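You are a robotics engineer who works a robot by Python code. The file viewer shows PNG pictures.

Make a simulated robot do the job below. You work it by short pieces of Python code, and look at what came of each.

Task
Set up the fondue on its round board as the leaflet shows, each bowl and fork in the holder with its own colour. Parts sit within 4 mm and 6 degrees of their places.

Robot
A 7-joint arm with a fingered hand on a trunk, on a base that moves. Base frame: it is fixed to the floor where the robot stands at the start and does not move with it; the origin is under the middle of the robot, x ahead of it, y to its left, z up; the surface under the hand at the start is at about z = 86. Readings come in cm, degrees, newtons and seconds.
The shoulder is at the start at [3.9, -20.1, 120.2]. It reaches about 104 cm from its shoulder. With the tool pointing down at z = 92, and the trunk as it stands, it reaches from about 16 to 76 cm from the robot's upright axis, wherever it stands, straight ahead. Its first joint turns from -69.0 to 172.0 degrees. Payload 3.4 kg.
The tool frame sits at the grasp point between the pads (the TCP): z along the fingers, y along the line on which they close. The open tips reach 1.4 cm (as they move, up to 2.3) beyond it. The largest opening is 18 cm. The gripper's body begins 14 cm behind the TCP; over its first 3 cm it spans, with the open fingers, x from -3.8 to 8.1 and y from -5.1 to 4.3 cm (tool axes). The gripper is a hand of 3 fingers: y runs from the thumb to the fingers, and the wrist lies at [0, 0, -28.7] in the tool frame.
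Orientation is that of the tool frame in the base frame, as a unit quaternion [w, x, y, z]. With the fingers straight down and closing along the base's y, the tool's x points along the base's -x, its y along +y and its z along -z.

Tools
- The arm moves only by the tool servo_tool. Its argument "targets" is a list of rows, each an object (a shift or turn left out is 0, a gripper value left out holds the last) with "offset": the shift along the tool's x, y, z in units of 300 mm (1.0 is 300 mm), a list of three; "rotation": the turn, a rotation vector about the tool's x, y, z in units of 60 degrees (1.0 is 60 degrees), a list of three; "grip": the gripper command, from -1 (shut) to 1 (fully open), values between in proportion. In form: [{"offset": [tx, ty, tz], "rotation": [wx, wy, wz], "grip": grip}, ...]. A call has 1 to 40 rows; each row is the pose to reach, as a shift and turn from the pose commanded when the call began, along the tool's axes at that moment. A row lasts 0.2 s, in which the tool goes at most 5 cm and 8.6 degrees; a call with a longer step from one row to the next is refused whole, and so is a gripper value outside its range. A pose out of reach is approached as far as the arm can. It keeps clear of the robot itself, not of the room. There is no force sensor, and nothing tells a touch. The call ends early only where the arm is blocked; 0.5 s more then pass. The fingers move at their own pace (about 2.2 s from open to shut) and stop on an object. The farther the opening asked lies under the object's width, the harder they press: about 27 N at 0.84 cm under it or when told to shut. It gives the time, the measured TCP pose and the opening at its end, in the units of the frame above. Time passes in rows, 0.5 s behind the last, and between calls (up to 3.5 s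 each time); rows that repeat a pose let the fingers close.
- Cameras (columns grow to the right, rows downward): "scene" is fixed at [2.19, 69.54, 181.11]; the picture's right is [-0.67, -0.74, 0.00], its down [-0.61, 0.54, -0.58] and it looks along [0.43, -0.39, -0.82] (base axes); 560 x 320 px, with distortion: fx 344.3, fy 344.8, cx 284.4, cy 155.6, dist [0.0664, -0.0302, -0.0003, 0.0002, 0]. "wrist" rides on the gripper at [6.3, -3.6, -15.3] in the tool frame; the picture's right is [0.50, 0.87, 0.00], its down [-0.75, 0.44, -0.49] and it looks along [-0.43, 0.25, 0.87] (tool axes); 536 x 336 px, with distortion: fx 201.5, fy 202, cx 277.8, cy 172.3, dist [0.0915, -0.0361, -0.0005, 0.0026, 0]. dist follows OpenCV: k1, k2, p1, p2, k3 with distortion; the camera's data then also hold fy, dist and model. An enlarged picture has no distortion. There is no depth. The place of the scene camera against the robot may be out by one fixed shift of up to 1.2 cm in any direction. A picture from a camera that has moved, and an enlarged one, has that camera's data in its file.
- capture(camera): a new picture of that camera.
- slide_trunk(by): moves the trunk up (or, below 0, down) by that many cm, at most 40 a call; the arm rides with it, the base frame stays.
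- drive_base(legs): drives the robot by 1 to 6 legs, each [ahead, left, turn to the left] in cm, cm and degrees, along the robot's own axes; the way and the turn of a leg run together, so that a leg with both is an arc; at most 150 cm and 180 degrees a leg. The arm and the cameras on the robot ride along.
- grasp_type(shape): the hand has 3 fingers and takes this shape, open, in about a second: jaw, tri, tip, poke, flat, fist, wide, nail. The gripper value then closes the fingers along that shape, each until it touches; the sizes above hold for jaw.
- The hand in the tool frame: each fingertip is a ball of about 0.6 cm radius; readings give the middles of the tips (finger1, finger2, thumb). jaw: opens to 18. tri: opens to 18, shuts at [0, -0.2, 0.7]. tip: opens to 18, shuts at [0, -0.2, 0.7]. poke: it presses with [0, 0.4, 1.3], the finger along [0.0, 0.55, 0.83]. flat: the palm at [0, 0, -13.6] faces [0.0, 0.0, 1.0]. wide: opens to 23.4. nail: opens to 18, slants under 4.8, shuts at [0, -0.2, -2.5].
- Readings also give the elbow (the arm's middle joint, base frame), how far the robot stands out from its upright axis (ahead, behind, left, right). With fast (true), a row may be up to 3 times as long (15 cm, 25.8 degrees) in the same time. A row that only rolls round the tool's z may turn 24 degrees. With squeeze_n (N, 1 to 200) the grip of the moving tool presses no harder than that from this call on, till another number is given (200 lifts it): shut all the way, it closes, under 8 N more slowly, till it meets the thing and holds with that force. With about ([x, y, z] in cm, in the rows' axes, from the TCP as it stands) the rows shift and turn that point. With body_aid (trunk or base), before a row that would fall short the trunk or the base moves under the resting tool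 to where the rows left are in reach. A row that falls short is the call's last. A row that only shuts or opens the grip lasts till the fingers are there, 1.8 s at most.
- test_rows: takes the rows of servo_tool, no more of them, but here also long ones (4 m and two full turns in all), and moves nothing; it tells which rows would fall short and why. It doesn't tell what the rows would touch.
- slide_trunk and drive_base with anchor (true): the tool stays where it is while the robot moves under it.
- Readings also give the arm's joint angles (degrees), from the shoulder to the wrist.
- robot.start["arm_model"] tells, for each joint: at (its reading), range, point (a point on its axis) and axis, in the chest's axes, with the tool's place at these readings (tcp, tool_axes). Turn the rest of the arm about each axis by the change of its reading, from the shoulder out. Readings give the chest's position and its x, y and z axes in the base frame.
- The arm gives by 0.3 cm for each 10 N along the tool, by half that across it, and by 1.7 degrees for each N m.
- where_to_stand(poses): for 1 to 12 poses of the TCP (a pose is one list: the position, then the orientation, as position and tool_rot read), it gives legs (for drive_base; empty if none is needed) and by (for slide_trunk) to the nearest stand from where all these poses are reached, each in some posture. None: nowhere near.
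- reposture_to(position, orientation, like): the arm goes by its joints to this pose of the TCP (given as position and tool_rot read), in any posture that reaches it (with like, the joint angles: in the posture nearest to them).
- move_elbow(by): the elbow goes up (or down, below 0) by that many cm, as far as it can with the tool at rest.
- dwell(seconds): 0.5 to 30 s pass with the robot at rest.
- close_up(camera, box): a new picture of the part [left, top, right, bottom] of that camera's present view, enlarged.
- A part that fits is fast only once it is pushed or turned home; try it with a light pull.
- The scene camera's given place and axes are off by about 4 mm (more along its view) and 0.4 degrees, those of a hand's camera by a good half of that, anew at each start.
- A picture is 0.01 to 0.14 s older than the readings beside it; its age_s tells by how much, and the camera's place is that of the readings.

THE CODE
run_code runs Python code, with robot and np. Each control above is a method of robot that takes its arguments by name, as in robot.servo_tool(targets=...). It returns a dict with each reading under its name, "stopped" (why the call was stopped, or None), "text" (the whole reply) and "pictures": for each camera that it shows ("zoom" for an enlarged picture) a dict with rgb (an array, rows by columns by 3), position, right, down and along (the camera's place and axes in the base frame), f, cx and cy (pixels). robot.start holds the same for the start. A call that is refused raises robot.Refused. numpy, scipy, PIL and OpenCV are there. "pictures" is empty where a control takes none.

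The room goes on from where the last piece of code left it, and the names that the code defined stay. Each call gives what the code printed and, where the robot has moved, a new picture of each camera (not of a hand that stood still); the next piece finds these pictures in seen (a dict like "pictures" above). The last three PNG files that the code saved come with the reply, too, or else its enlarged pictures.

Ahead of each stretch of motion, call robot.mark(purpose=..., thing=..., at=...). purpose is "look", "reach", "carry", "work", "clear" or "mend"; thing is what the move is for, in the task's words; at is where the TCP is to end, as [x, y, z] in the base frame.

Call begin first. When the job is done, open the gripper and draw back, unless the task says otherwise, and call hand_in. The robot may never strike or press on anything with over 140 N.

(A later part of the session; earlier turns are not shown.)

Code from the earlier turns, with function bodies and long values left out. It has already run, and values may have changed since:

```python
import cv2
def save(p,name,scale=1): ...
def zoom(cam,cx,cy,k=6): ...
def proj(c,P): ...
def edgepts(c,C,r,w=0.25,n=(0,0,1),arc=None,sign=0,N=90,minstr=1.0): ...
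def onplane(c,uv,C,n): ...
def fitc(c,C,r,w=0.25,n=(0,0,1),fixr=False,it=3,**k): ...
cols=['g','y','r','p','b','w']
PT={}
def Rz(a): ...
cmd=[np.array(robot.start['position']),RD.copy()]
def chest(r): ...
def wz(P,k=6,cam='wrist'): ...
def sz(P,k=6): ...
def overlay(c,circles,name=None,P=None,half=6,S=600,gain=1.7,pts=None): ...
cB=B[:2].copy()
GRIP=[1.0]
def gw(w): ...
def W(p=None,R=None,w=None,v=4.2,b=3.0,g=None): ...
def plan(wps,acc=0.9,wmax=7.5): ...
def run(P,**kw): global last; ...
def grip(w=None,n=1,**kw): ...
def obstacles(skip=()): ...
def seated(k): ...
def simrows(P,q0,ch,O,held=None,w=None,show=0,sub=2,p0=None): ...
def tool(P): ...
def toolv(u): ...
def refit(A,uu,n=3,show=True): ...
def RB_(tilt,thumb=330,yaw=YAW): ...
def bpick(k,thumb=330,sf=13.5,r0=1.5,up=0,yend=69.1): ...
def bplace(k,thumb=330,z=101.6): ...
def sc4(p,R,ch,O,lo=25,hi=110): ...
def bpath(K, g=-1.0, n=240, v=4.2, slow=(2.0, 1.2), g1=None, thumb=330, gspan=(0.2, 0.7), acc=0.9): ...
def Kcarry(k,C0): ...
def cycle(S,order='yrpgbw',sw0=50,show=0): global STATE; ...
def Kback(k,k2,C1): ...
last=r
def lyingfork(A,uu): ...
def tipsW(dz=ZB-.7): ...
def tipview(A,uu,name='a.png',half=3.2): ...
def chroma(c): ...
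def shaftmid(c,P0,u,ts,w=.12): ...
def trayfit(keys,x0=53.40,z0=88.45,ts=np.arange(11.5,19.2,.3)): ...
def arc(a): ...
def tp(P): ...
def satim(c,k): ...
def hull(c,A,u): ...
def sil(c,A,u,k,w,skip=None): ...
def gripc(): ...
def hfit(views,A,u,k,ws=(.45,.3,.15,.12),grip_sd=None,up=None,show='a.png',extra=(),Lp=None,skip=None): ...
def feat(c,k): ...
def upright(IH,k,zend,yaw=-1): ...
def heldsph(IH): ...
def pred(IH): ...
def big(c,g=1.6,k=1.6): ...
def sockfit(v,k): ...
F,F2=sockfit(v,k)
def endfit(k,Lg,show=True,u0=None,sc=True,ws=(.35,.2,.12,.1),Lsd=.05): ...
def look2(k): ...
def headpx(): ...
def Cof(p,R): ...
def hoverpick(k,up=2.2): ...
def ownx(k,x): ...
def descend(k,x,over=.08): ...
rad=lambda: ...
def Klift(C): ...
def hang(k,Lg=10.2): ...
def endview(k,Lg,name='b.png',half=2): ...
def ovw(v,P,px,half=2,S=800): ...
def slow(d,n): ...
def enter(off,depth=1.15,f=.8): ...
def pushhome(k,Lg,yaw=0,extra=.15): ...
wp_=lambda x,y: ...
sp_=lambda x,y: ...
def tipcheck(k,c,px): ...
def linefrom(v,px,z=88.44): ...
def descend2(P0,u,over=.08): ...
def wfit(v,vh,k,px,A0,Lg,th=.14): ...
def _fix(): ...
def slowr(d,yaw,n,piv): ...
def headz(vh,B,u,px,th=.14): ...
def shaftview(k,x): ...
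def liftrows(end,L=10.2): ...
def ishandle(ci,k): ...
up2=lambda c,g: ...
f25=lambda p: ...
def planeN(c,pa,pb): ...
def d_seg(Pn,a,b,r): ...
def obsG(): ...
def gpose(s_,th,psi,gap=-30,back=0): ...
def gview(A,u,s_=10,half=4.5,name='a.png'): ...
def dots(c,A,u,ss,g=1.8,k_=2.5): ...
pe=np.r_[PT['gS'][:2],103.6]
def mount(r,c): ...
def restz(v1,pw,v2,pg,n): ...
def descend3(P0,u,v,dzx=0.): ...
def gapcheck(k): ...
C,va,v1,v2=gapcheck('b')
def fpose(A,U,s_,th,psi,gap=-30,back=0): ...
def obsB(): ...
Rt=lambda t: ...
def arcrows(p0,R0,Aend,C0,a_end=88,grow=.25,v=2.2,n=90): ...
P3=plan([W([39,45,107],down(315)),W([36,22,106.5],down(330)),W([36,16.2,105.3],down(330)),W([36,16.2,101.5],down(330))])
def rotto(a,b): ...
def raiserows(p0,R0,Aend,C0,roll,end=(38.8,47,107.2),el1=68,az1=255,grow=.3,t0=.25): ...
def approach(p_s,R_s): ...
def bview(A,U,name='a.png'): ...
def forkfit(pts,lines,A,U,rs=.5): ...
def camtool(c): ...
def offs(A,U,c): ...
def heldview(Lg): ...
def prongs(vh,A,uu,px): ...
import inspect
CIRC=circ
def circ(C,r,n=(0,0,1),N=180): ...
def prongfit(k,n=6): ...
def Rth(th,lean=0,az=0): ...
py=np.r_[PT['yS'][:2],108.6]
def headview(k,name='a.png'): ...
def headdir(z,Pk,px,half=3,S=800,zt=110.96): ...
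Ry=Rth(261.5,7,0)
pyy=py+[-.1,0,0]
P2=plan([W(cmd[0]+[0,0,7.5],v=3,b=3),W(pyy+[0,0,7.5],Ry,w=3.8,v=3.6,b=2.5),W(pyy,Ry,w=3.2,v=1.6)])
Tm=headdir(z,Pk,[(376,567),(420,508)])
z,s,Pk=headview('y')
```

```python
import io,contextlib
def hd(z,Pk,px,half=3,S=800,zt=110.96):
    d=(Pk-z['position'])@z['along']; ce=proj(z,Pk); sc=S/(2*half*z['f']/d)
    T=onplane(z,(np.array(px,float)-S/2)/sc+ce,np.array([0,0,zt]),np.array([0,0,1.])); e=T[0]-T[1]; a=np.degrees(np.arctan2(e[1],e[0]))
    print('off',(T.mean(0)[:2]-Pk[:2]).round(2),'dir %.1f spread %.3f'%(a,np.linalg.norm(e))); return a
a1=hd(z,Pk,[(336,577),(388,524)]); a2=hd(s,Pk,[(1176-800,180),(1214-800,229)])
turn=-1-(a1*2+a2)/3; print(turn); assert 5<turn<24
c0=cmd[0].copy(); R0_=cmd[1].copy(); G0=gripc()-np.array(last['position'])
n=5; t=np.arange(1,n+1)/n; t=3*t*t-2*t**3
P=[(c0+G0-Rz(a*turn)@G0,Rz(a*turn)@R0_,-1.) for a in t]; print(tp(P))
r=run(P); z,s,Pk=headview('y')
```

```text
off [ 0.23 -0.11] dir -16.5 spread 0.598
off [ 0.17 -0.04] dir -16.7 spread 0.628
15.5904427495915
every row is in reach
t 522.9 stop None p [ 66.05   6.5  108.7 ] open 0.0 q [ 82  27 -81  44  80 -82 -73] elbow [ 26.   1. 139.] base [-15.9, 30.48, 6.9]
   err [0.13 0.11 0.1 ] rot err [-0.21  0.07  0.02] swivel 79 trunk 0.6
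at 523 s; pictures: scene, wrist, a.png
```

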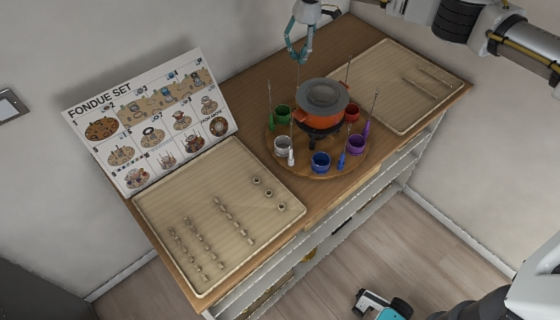

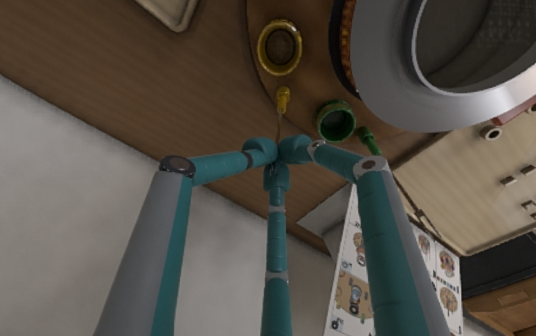

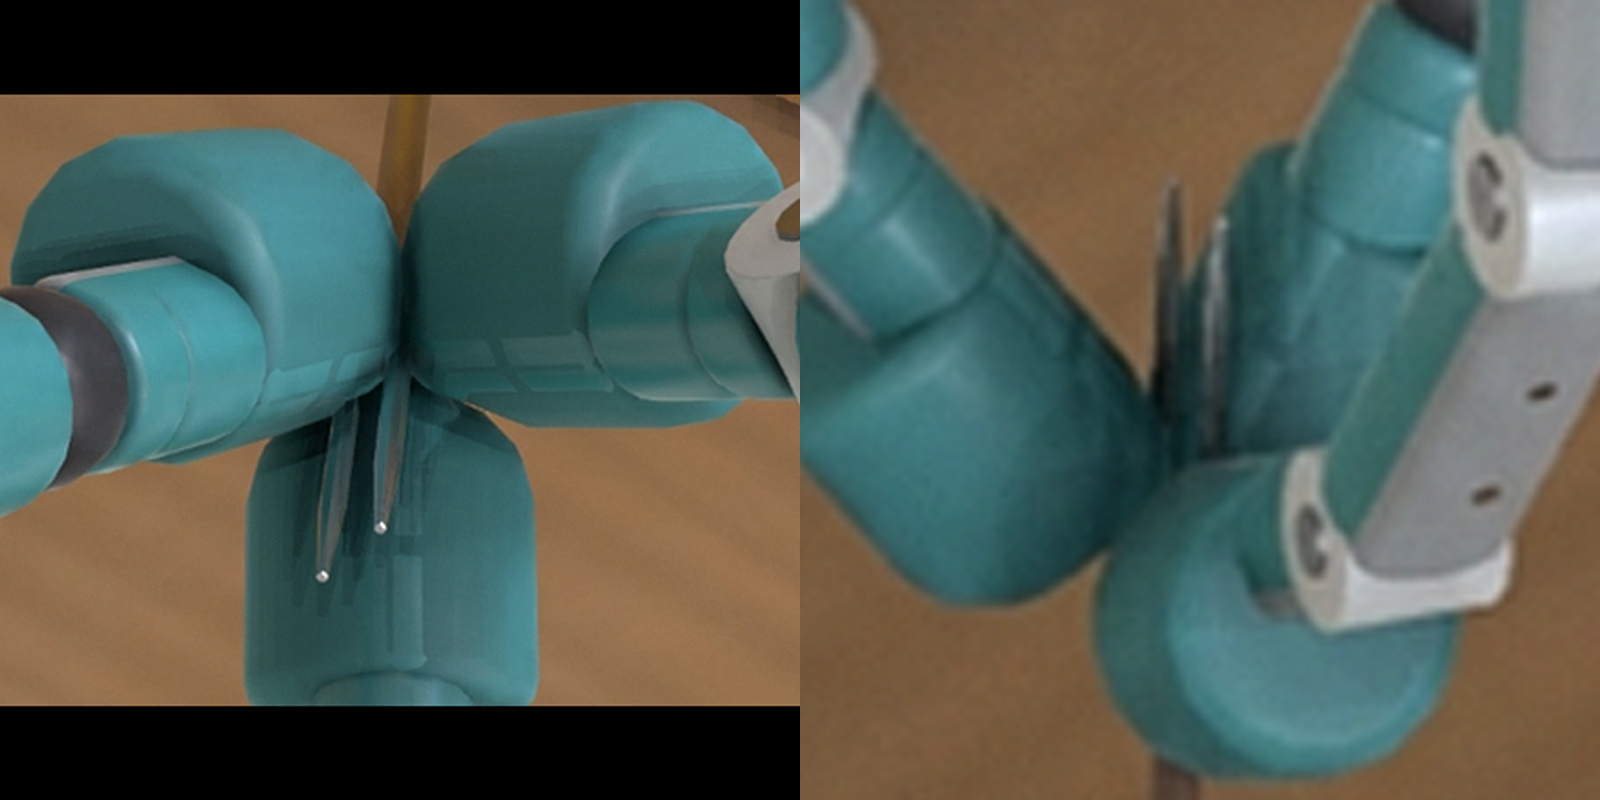

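```python
a1=hd(z,Pk,[(322,576),(380,527)]); a2=hd(s,Pk,[(1173-800,182),(1222-800,221)])
```

```text
off [ 0.31 -0.1 ] dir -6.2 spread 0.601
off [ 0.18 -0.07] dir -4.1 spread 0.574
at 523 s; pictures: none, as the robot has not moved
```

```python
P=[(c0+G0-Rz(turn+a)@G0,Rz(turn+a)@R0_,-1.) for a in (2.5,4.2,4.2)]; P.append((P[-1][0].copy(),P[-1][1].copy(),gw(3.2)))
r=run(P); z,s,Pk=headview('y')
```

```text
t 524.7 stop None p [ 66.16   6.38 108.66] open 3.13 q [ 82  26 -81  42  80 -82 -78] elbow [ 26.   1. 139.] base [-15.9, 30.48, 6.9]
   err [0.23 0.   0.06] rot err [-0.11  0.25 -0.37] swivel 78 trunk 0.6
at 525 s; pictures: scene, wrist, a.png
```

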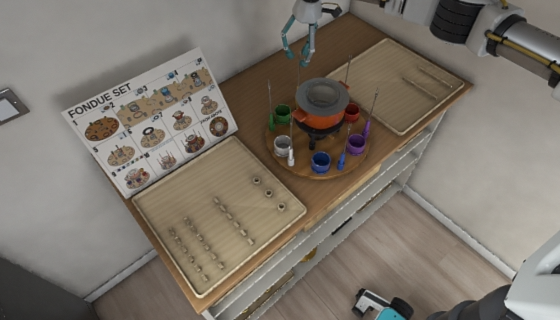

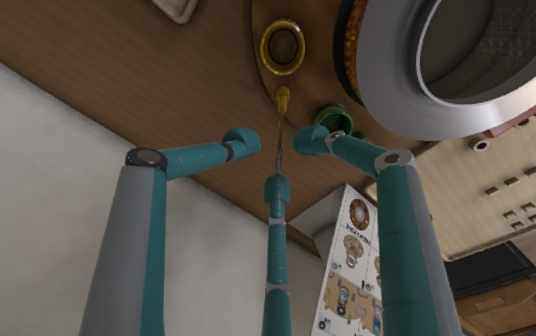

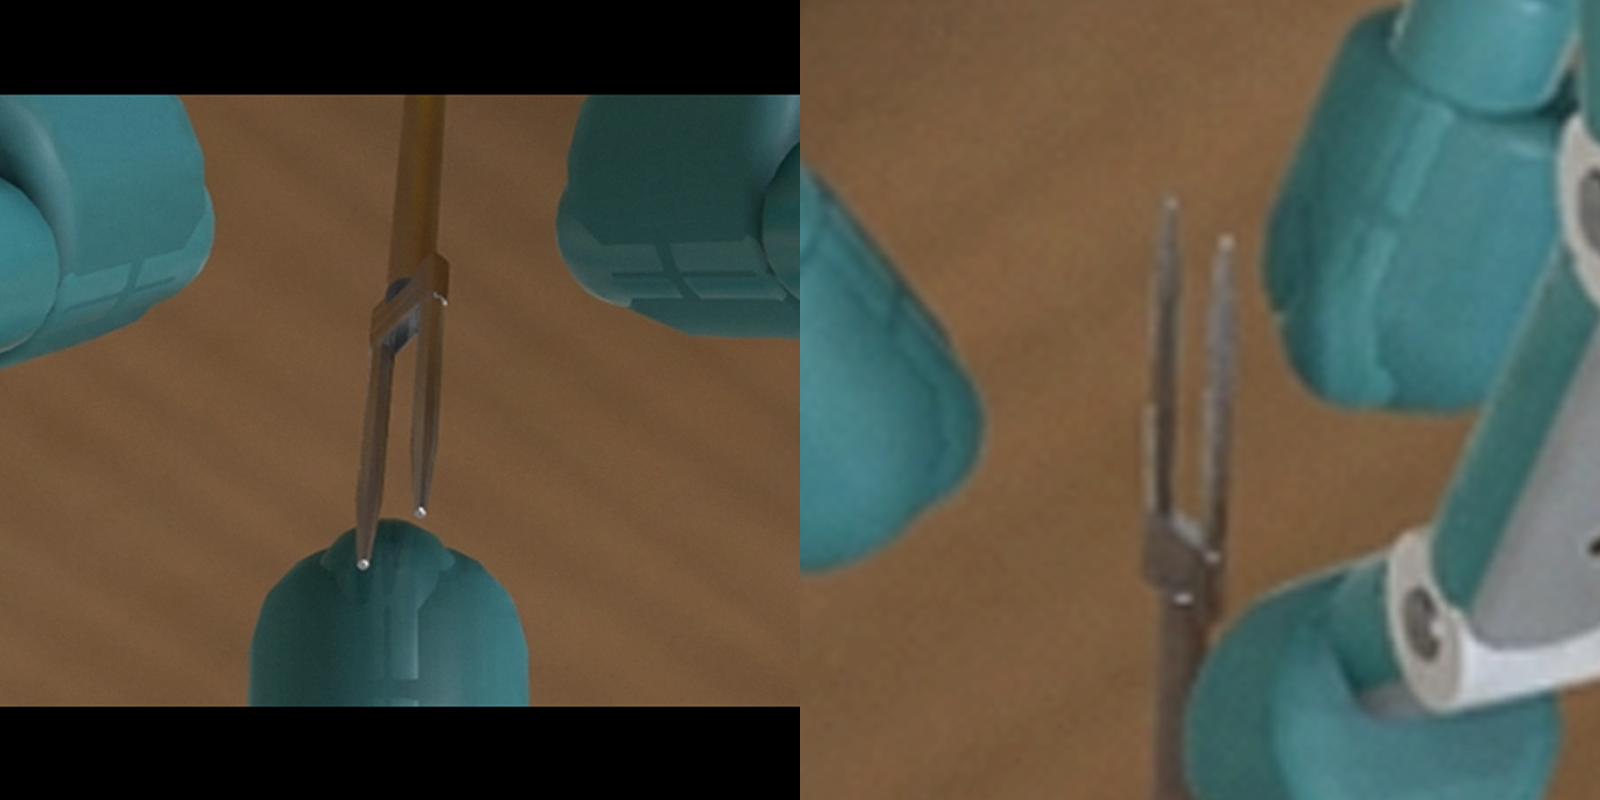

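```python
a1=hd(z,Pk,[(363,564),(420,512)]); a2=hd(s,Pk,[(1171-800,202),(1226-800,241)])
C=np.r_[PT['yR'][:2],92.1]; zb=wz(C,3.5); F=fitc(zb,C,2.6,.35,sign=1); print('yellow bowl',F['C']-C,F['r'],F['rms'],F['n'])
save(overlay(zb,[(C,2.6),(PT['yS'],1.05)],P=(C+PT['yS'])/2,half=8,S=900,gain=2.0),'a.png')
pe=np.array([36,2,125.]); Re=Rth(281)
P3=plan([W(cmd[0]+[-.4,0,8],v=3,b=3),W(cmd[0]+[-8,-1,14],g=.3,b=6),W(pe,Re,g=1.)])
simrows(P3,last['joint angles'],chest(last),obstacles(),show=2,p0=(cmd[0],cmd[1],GRIP[0])); print(tp(P3))
```

```text
off [0.05 0.05] dir -0.2 spread 0.605
off [0.01 0.08] dir -0.7 spread 0.601
Traceback (most recent call last):
  File "code352", line 2, in <module>
    C=np.r_[PT['yR'][:2],92.1]; zb=wz(C,3.5); F=fitc(zb,C,2.6,.35,sign=1); print('yellow bowl',F['C']-C,F['r'],F['rms'],F['n'])
                                                ~~~~^^^^^^^^^^^^^^^^^^^^^
  File "code9", line 39, in fitc
    uv=edgepts(c,C,r,w if i==0 else max(w/2**i,min(w,0.1)),n,**k)
  File "code9", line 19, in edgepts
    P=np.stack([circ(C,x,n,a) for x in rs],1); uv=proj(c,P).astype(np.float32)
                ~~~~^^^^^^^^^
  File "code334", line 4, in circ
    t=np.linspace(0,2*np.pi,N,endpoint=False); return np.array(C,float)+r*(np.cos(t)[:,None]*a+np.sin(t)[:,None]*b)
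TypeError: only integer scalar arrays can be converted to a scalar index
at 525 s; pictures: 2103_zoom.png
```

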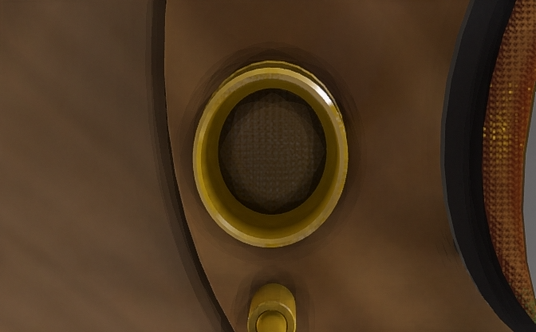

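```python
def circ(C,r,n=(0,0,1),t=None):
    n=np.array(n,float); n/=np.linalg.norm(n); a=np.cross([0,1,0],n) if abs(n[1])<.9 else np.cross(n,[1,0,0]); a/=np.linalg.norm(a); b=np.cross(n,a)
    t=np.linspace(0,2*np.pi,180,endpoint=False) if t is None else np.asarray(t); return np.array(C,float)+r*(np.cos(t)[:,None]*a+np.sin(t)[:,None]*b)
C=np.r_[PT['yR'][:2],92.1]; zb=wz(C,3.5)
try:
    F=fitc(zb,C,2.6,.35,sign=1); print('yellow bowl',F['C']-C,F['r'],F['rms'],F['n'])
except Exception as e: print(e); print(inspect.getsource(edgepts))
save(overlay(zb,[(C,2.6),(PT['yS'],1.05)],P=(C+PT['yS'])/2,half=8,S=900,gain=2.0),'a.png')
pe=np.array([36,2,125.]); Re=Rth(281)
P3=plan([W(cmd[0]+[-.4,0,8],v=3,b=3),W(cmd[0]+[-8,-1,14],g=.3,b=6),W(pe,Re,g=1.)])
simrows(P3,last['joint angles'],chest(last),obstacles(),show=2,p0=(cmd[0],cmd[1],GRIP[0])); print(tp(P3))
```

```text
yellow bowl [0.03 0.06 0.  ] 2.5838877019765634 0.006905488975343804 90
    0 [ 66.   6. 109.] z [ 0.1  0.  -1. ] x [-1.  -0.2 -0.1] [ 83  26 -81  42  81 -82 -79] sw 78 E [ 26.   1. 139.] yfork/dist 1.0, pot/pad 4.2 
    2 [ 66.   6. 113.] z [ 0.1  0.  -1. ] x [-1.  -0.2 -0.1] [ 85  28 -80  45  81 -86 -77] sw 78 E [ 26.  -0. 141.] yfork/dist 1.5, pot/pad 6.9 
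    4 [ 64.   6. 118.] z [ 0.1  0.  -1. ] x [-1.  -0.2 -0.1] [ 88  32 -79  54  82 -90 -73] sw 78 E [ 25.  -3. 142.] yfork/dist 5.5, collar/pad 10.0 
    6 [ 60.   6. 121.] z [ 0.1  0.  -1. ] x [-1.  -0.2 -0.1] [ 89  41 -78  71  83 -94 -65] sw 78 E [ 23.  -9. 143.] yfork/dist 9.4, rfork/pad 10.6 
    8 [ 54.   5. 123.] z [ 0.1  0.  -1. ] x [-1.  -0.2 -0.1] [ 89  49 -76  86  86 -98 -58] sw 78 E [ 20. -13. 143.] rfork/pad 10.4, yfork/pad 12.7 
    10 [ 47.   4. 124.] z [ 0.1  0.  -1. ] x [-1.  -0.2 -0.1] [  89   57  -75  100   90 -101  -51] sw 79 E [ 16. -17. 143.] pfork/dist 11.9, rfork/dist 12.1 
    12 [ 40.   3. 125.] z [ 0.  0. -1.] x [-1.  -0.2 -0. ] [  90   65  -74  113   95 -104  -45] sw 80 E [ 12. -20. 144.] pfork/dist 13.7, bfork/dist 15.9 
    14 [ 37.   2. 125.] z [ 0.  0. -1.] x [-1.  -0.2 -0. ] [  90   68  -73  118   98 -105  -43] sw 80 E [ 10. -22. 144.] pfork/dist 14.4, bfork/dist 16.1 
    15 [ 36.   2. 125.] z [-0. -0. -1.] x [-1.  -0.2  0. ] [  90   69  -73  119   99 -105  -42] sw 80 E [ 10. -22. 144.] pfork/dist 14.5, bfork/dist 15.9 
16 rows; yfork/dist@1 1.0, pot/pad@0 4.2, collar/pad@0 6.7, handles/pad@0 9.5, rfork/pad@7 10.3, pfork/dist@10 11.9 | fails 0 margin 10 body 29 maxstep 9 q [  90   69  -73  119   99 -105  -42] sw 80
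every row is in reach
at 525 s; pictures: scene, wrist, a.png
```

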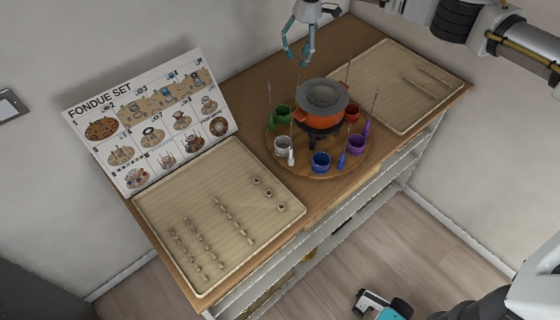

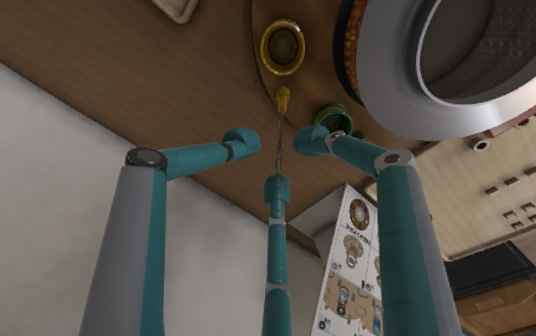

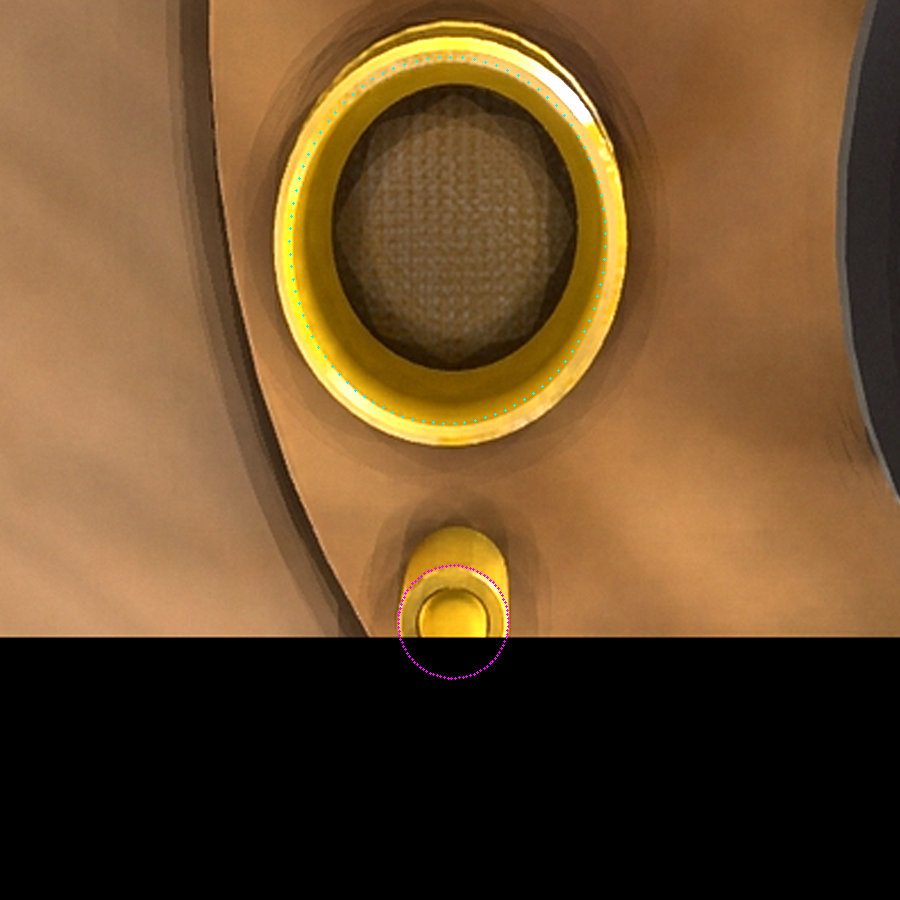

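```python
robot.mark(purpose='clear',thing='yellow fork',at=[36.0,2.0,125.0])
r=run(P3)
for k in cols:
    try: seated(k)
    except Exception as e: print(k,e)
s=sz([*cB,99],2.4)
save(overlay(s,CIRC,P=np.r_[cB,99],half=24,S=1200,gain=1.3),'a.png')
O_={k:prongfit(k,3) for k in cols}
save(np.hstack([cv2.resize(np.clip(O_[k][0]*2,0,255).astype(np.uint8),None,fx=1.6,fy=1.6) for k in cols]),'b.png')
for nm,C,rr_,sg in (('guard collar',np.r_[cB,107.2],4.3,1),('guard rim',np.r_[cB,105.8],8.0,0)):
    try:
        zz=sz(C,5); F=fitc(zz,C,rr_,.3,**({'sign':sg} if sg else {})); print(nm,(F['C']-C).round(2),'r %.2f rms %.3f'%(F['r'],F['rms']),F['n'])
    except Exception as e: print(nm,e)
```

```text
t 529.3 stop None p [ 36.17   2.06 125.15] open 18.01 q [  92   68  -74  119   99 -105  -42] elbow [ 10. -21. 145.] base [-15.9, 30.48, 6.9]
   err [0.17 0.06 0.15] rot err [-0.22 -0.14  0.02] swivel 81 trunk 0.6
g scene [64.03 15.74 92.1 ] d [-0.   -0.07  0.  ] r 2.59 rms 0.013 90
y scene [61.17  2.06 92.1 ] d [-0.22 -0.2   0.  ] r 2.61 rms 0.037 38
r scene [48.41 -2.23 92.1 ] d [ 0.07 -0.01  0.  ] r 2.60 rms 0.017 70
p scene [37.91  6.83 92.1 ] d [-0.02 -0.01  0.  ] r 2.60 rms 0.018 90
b scene [40.63 20.41 92.1 ] d [0.06 0.02 0.  ] r 2.59 rms 0.021 90
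w scene [53.61 24.86 92.1 ] d [-0.02 -0.02  0.  ] r 2.59 rms 0.016 78
guard collar [-0.19 -0.06  0.  ] r 4.48 rms 0.014 81
guard rim [-0.2  -0.05  0.  ] r 8.10 rms 0.020 73
at 529 s; pictures: scene, wrist, a.png, b.png
```

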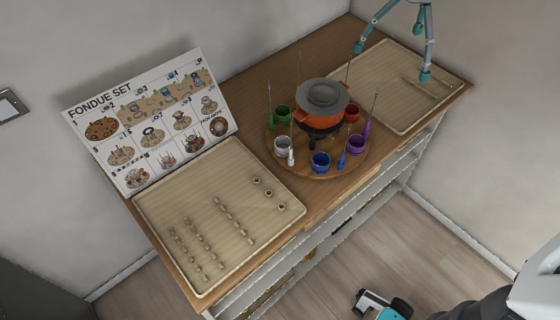

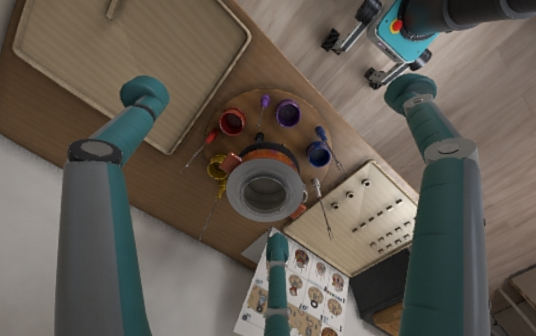

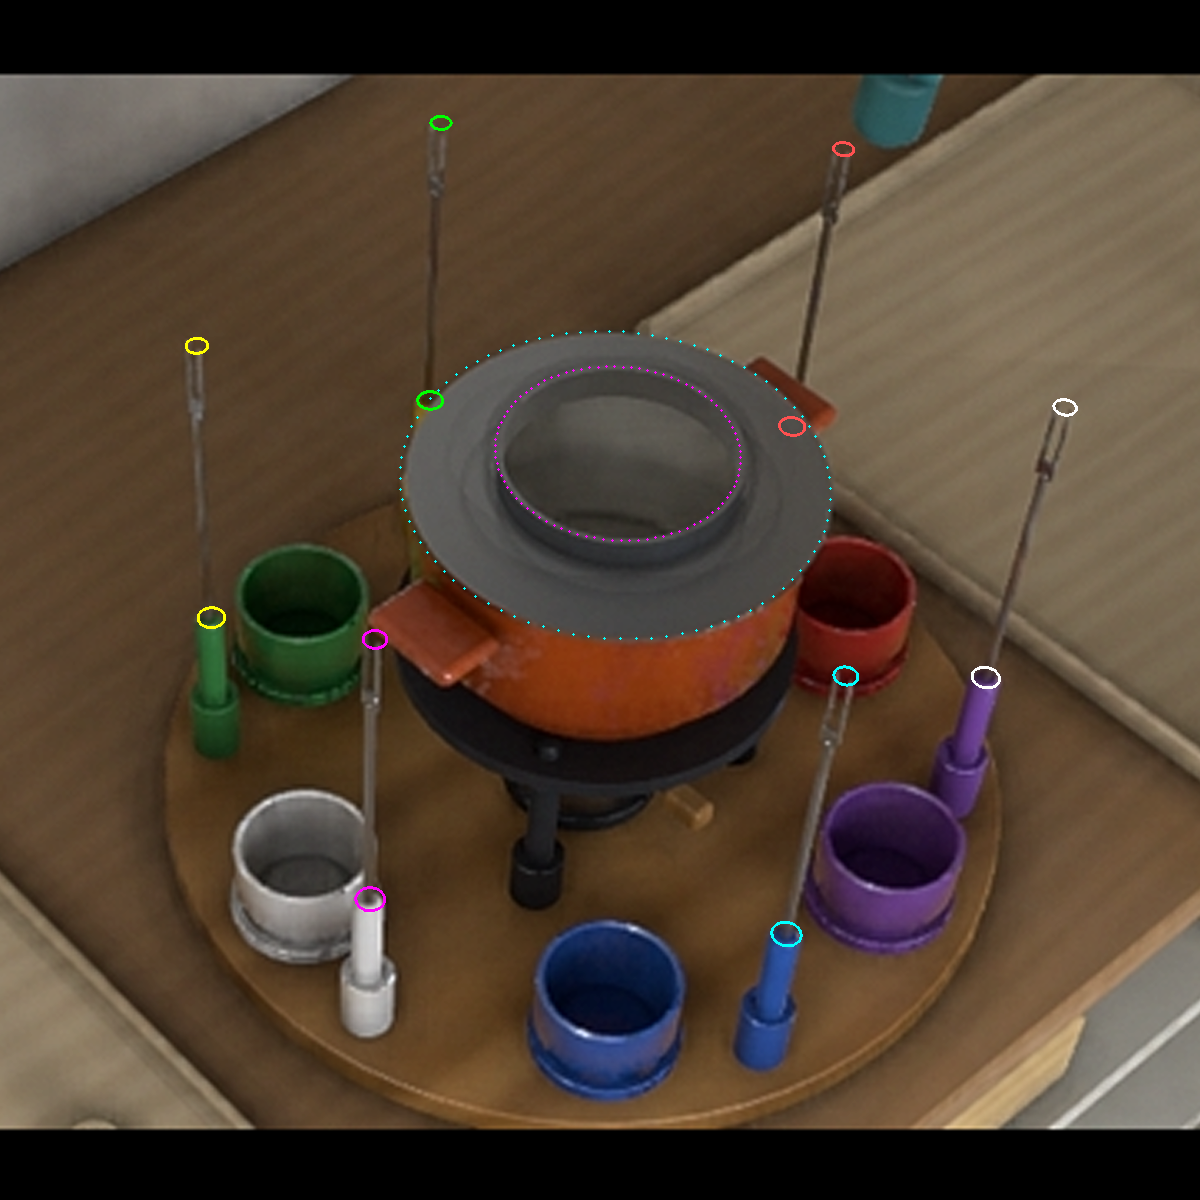

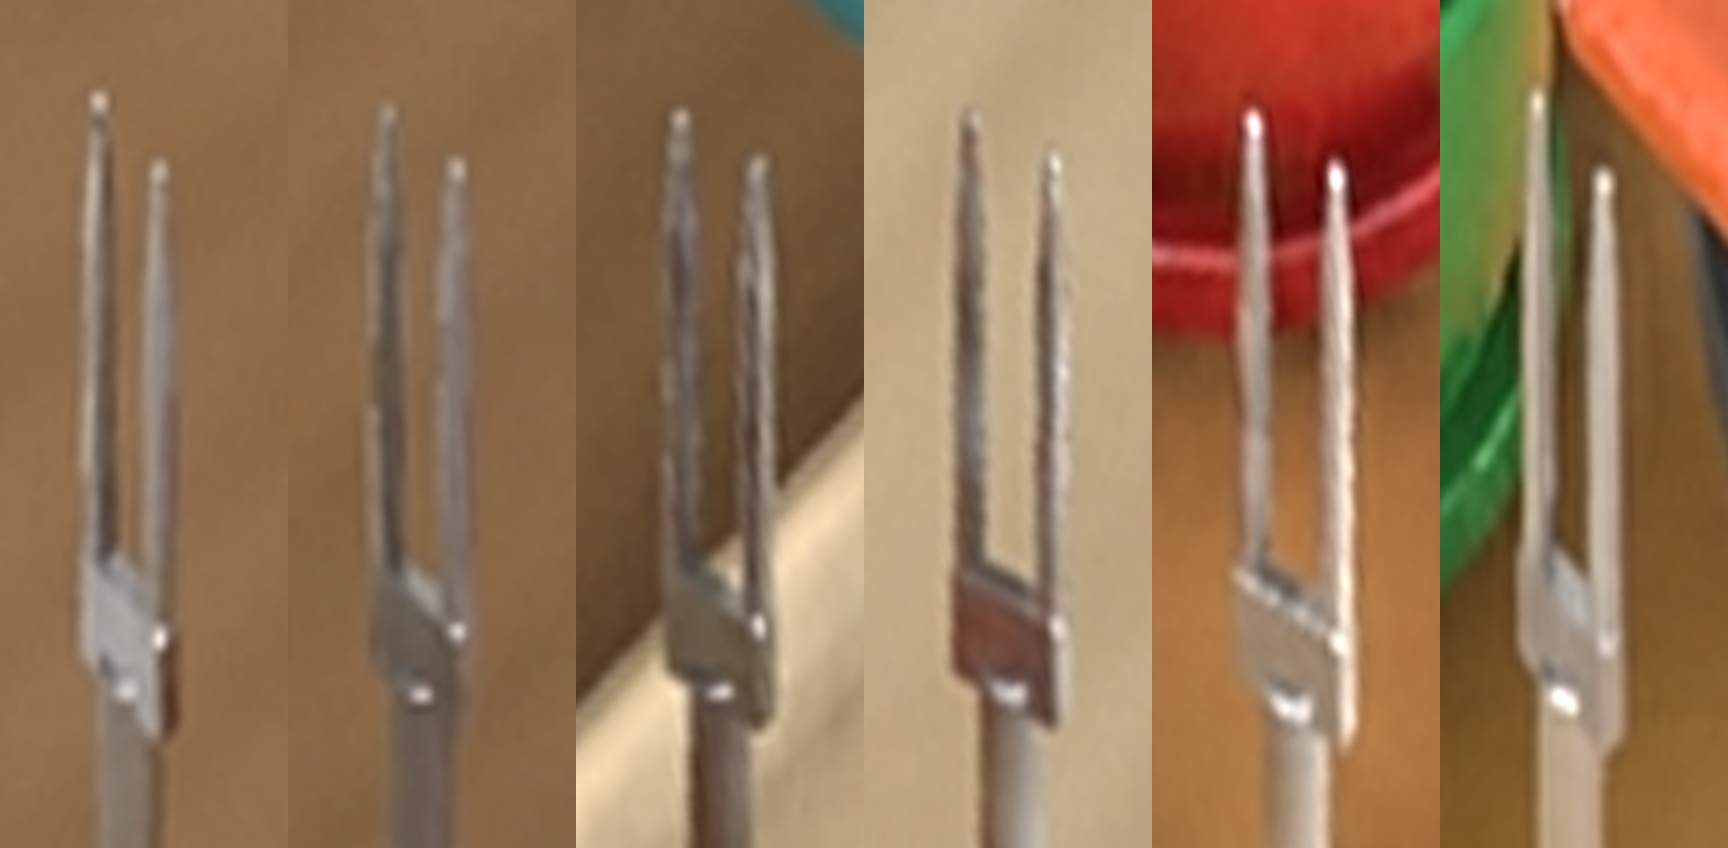

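```python
C=np.r_[cB,107.2]; zz=wz(C,3.5); F=fitc(zz,C,4.45,.35,sign=1); print('collar wrist',(F['C']-C).round(2),'r %.2f rms %.3f'%(F['r'],F['rms']),F['n'])
for k in 'rpb':
    C2=np.r_[PT[k+'R'][:2],92.1]; F=fitc(wz(C2,5),C2,2.6,.35,sign=1); print(k,(F['C']-C2).round(2),'r %.2f'%F['r'],F['n'])
save(big(wz([*cB,97],2.2),3),'a.png')
save(np.hstack([big(zoom('scene',405,88,3.5),2),big(zoom('scene',220,215,2.2),2)]),'b.png')
```

```text
collar wrist [-0.02  0.01  0.  ] r 4.49 rms 0.012 88
r [0.26 0.16 0.  ] r 2.59 85
p [0.07 0.23 0.  ] r 2.66 74
b [0.23 0.19 0.  ] r 2.59 90
at 529 s; pictures: a.png, b.png
```

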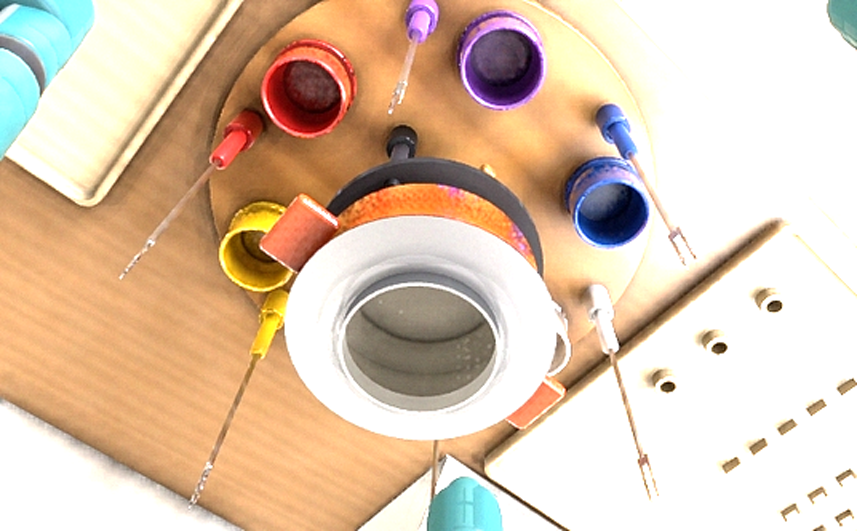

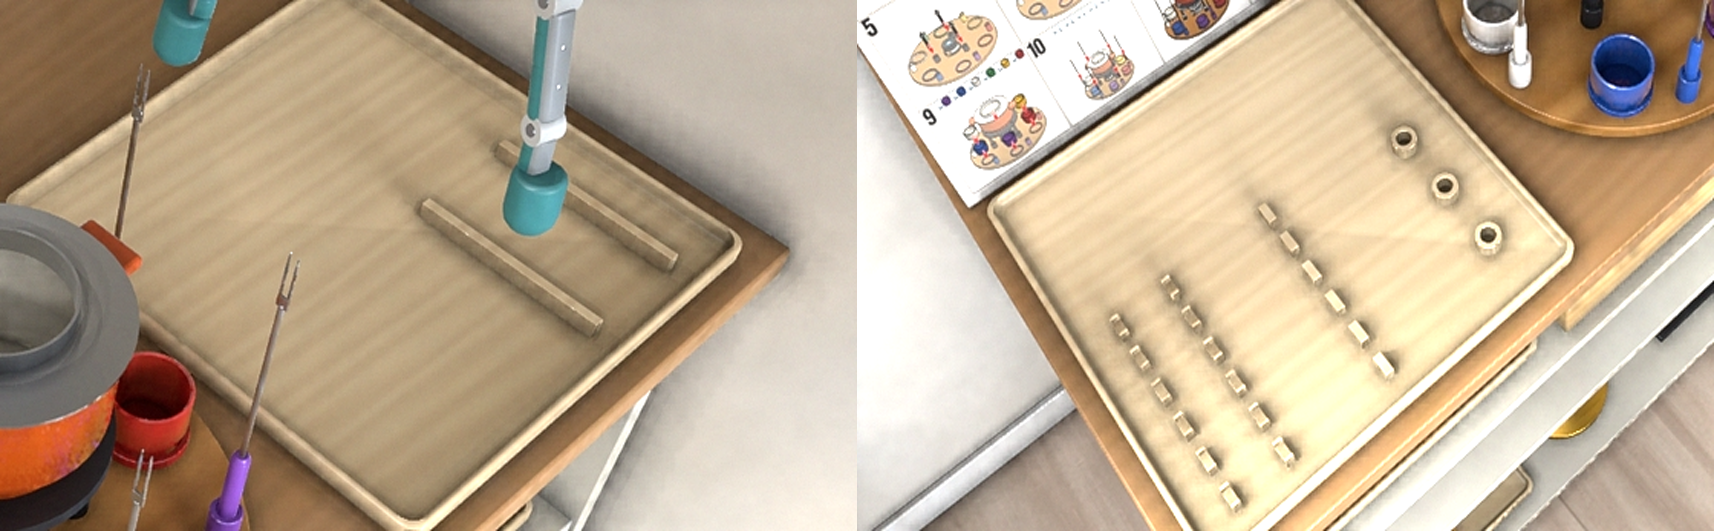

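Request:
hand_in()

```text
Handed in.
```

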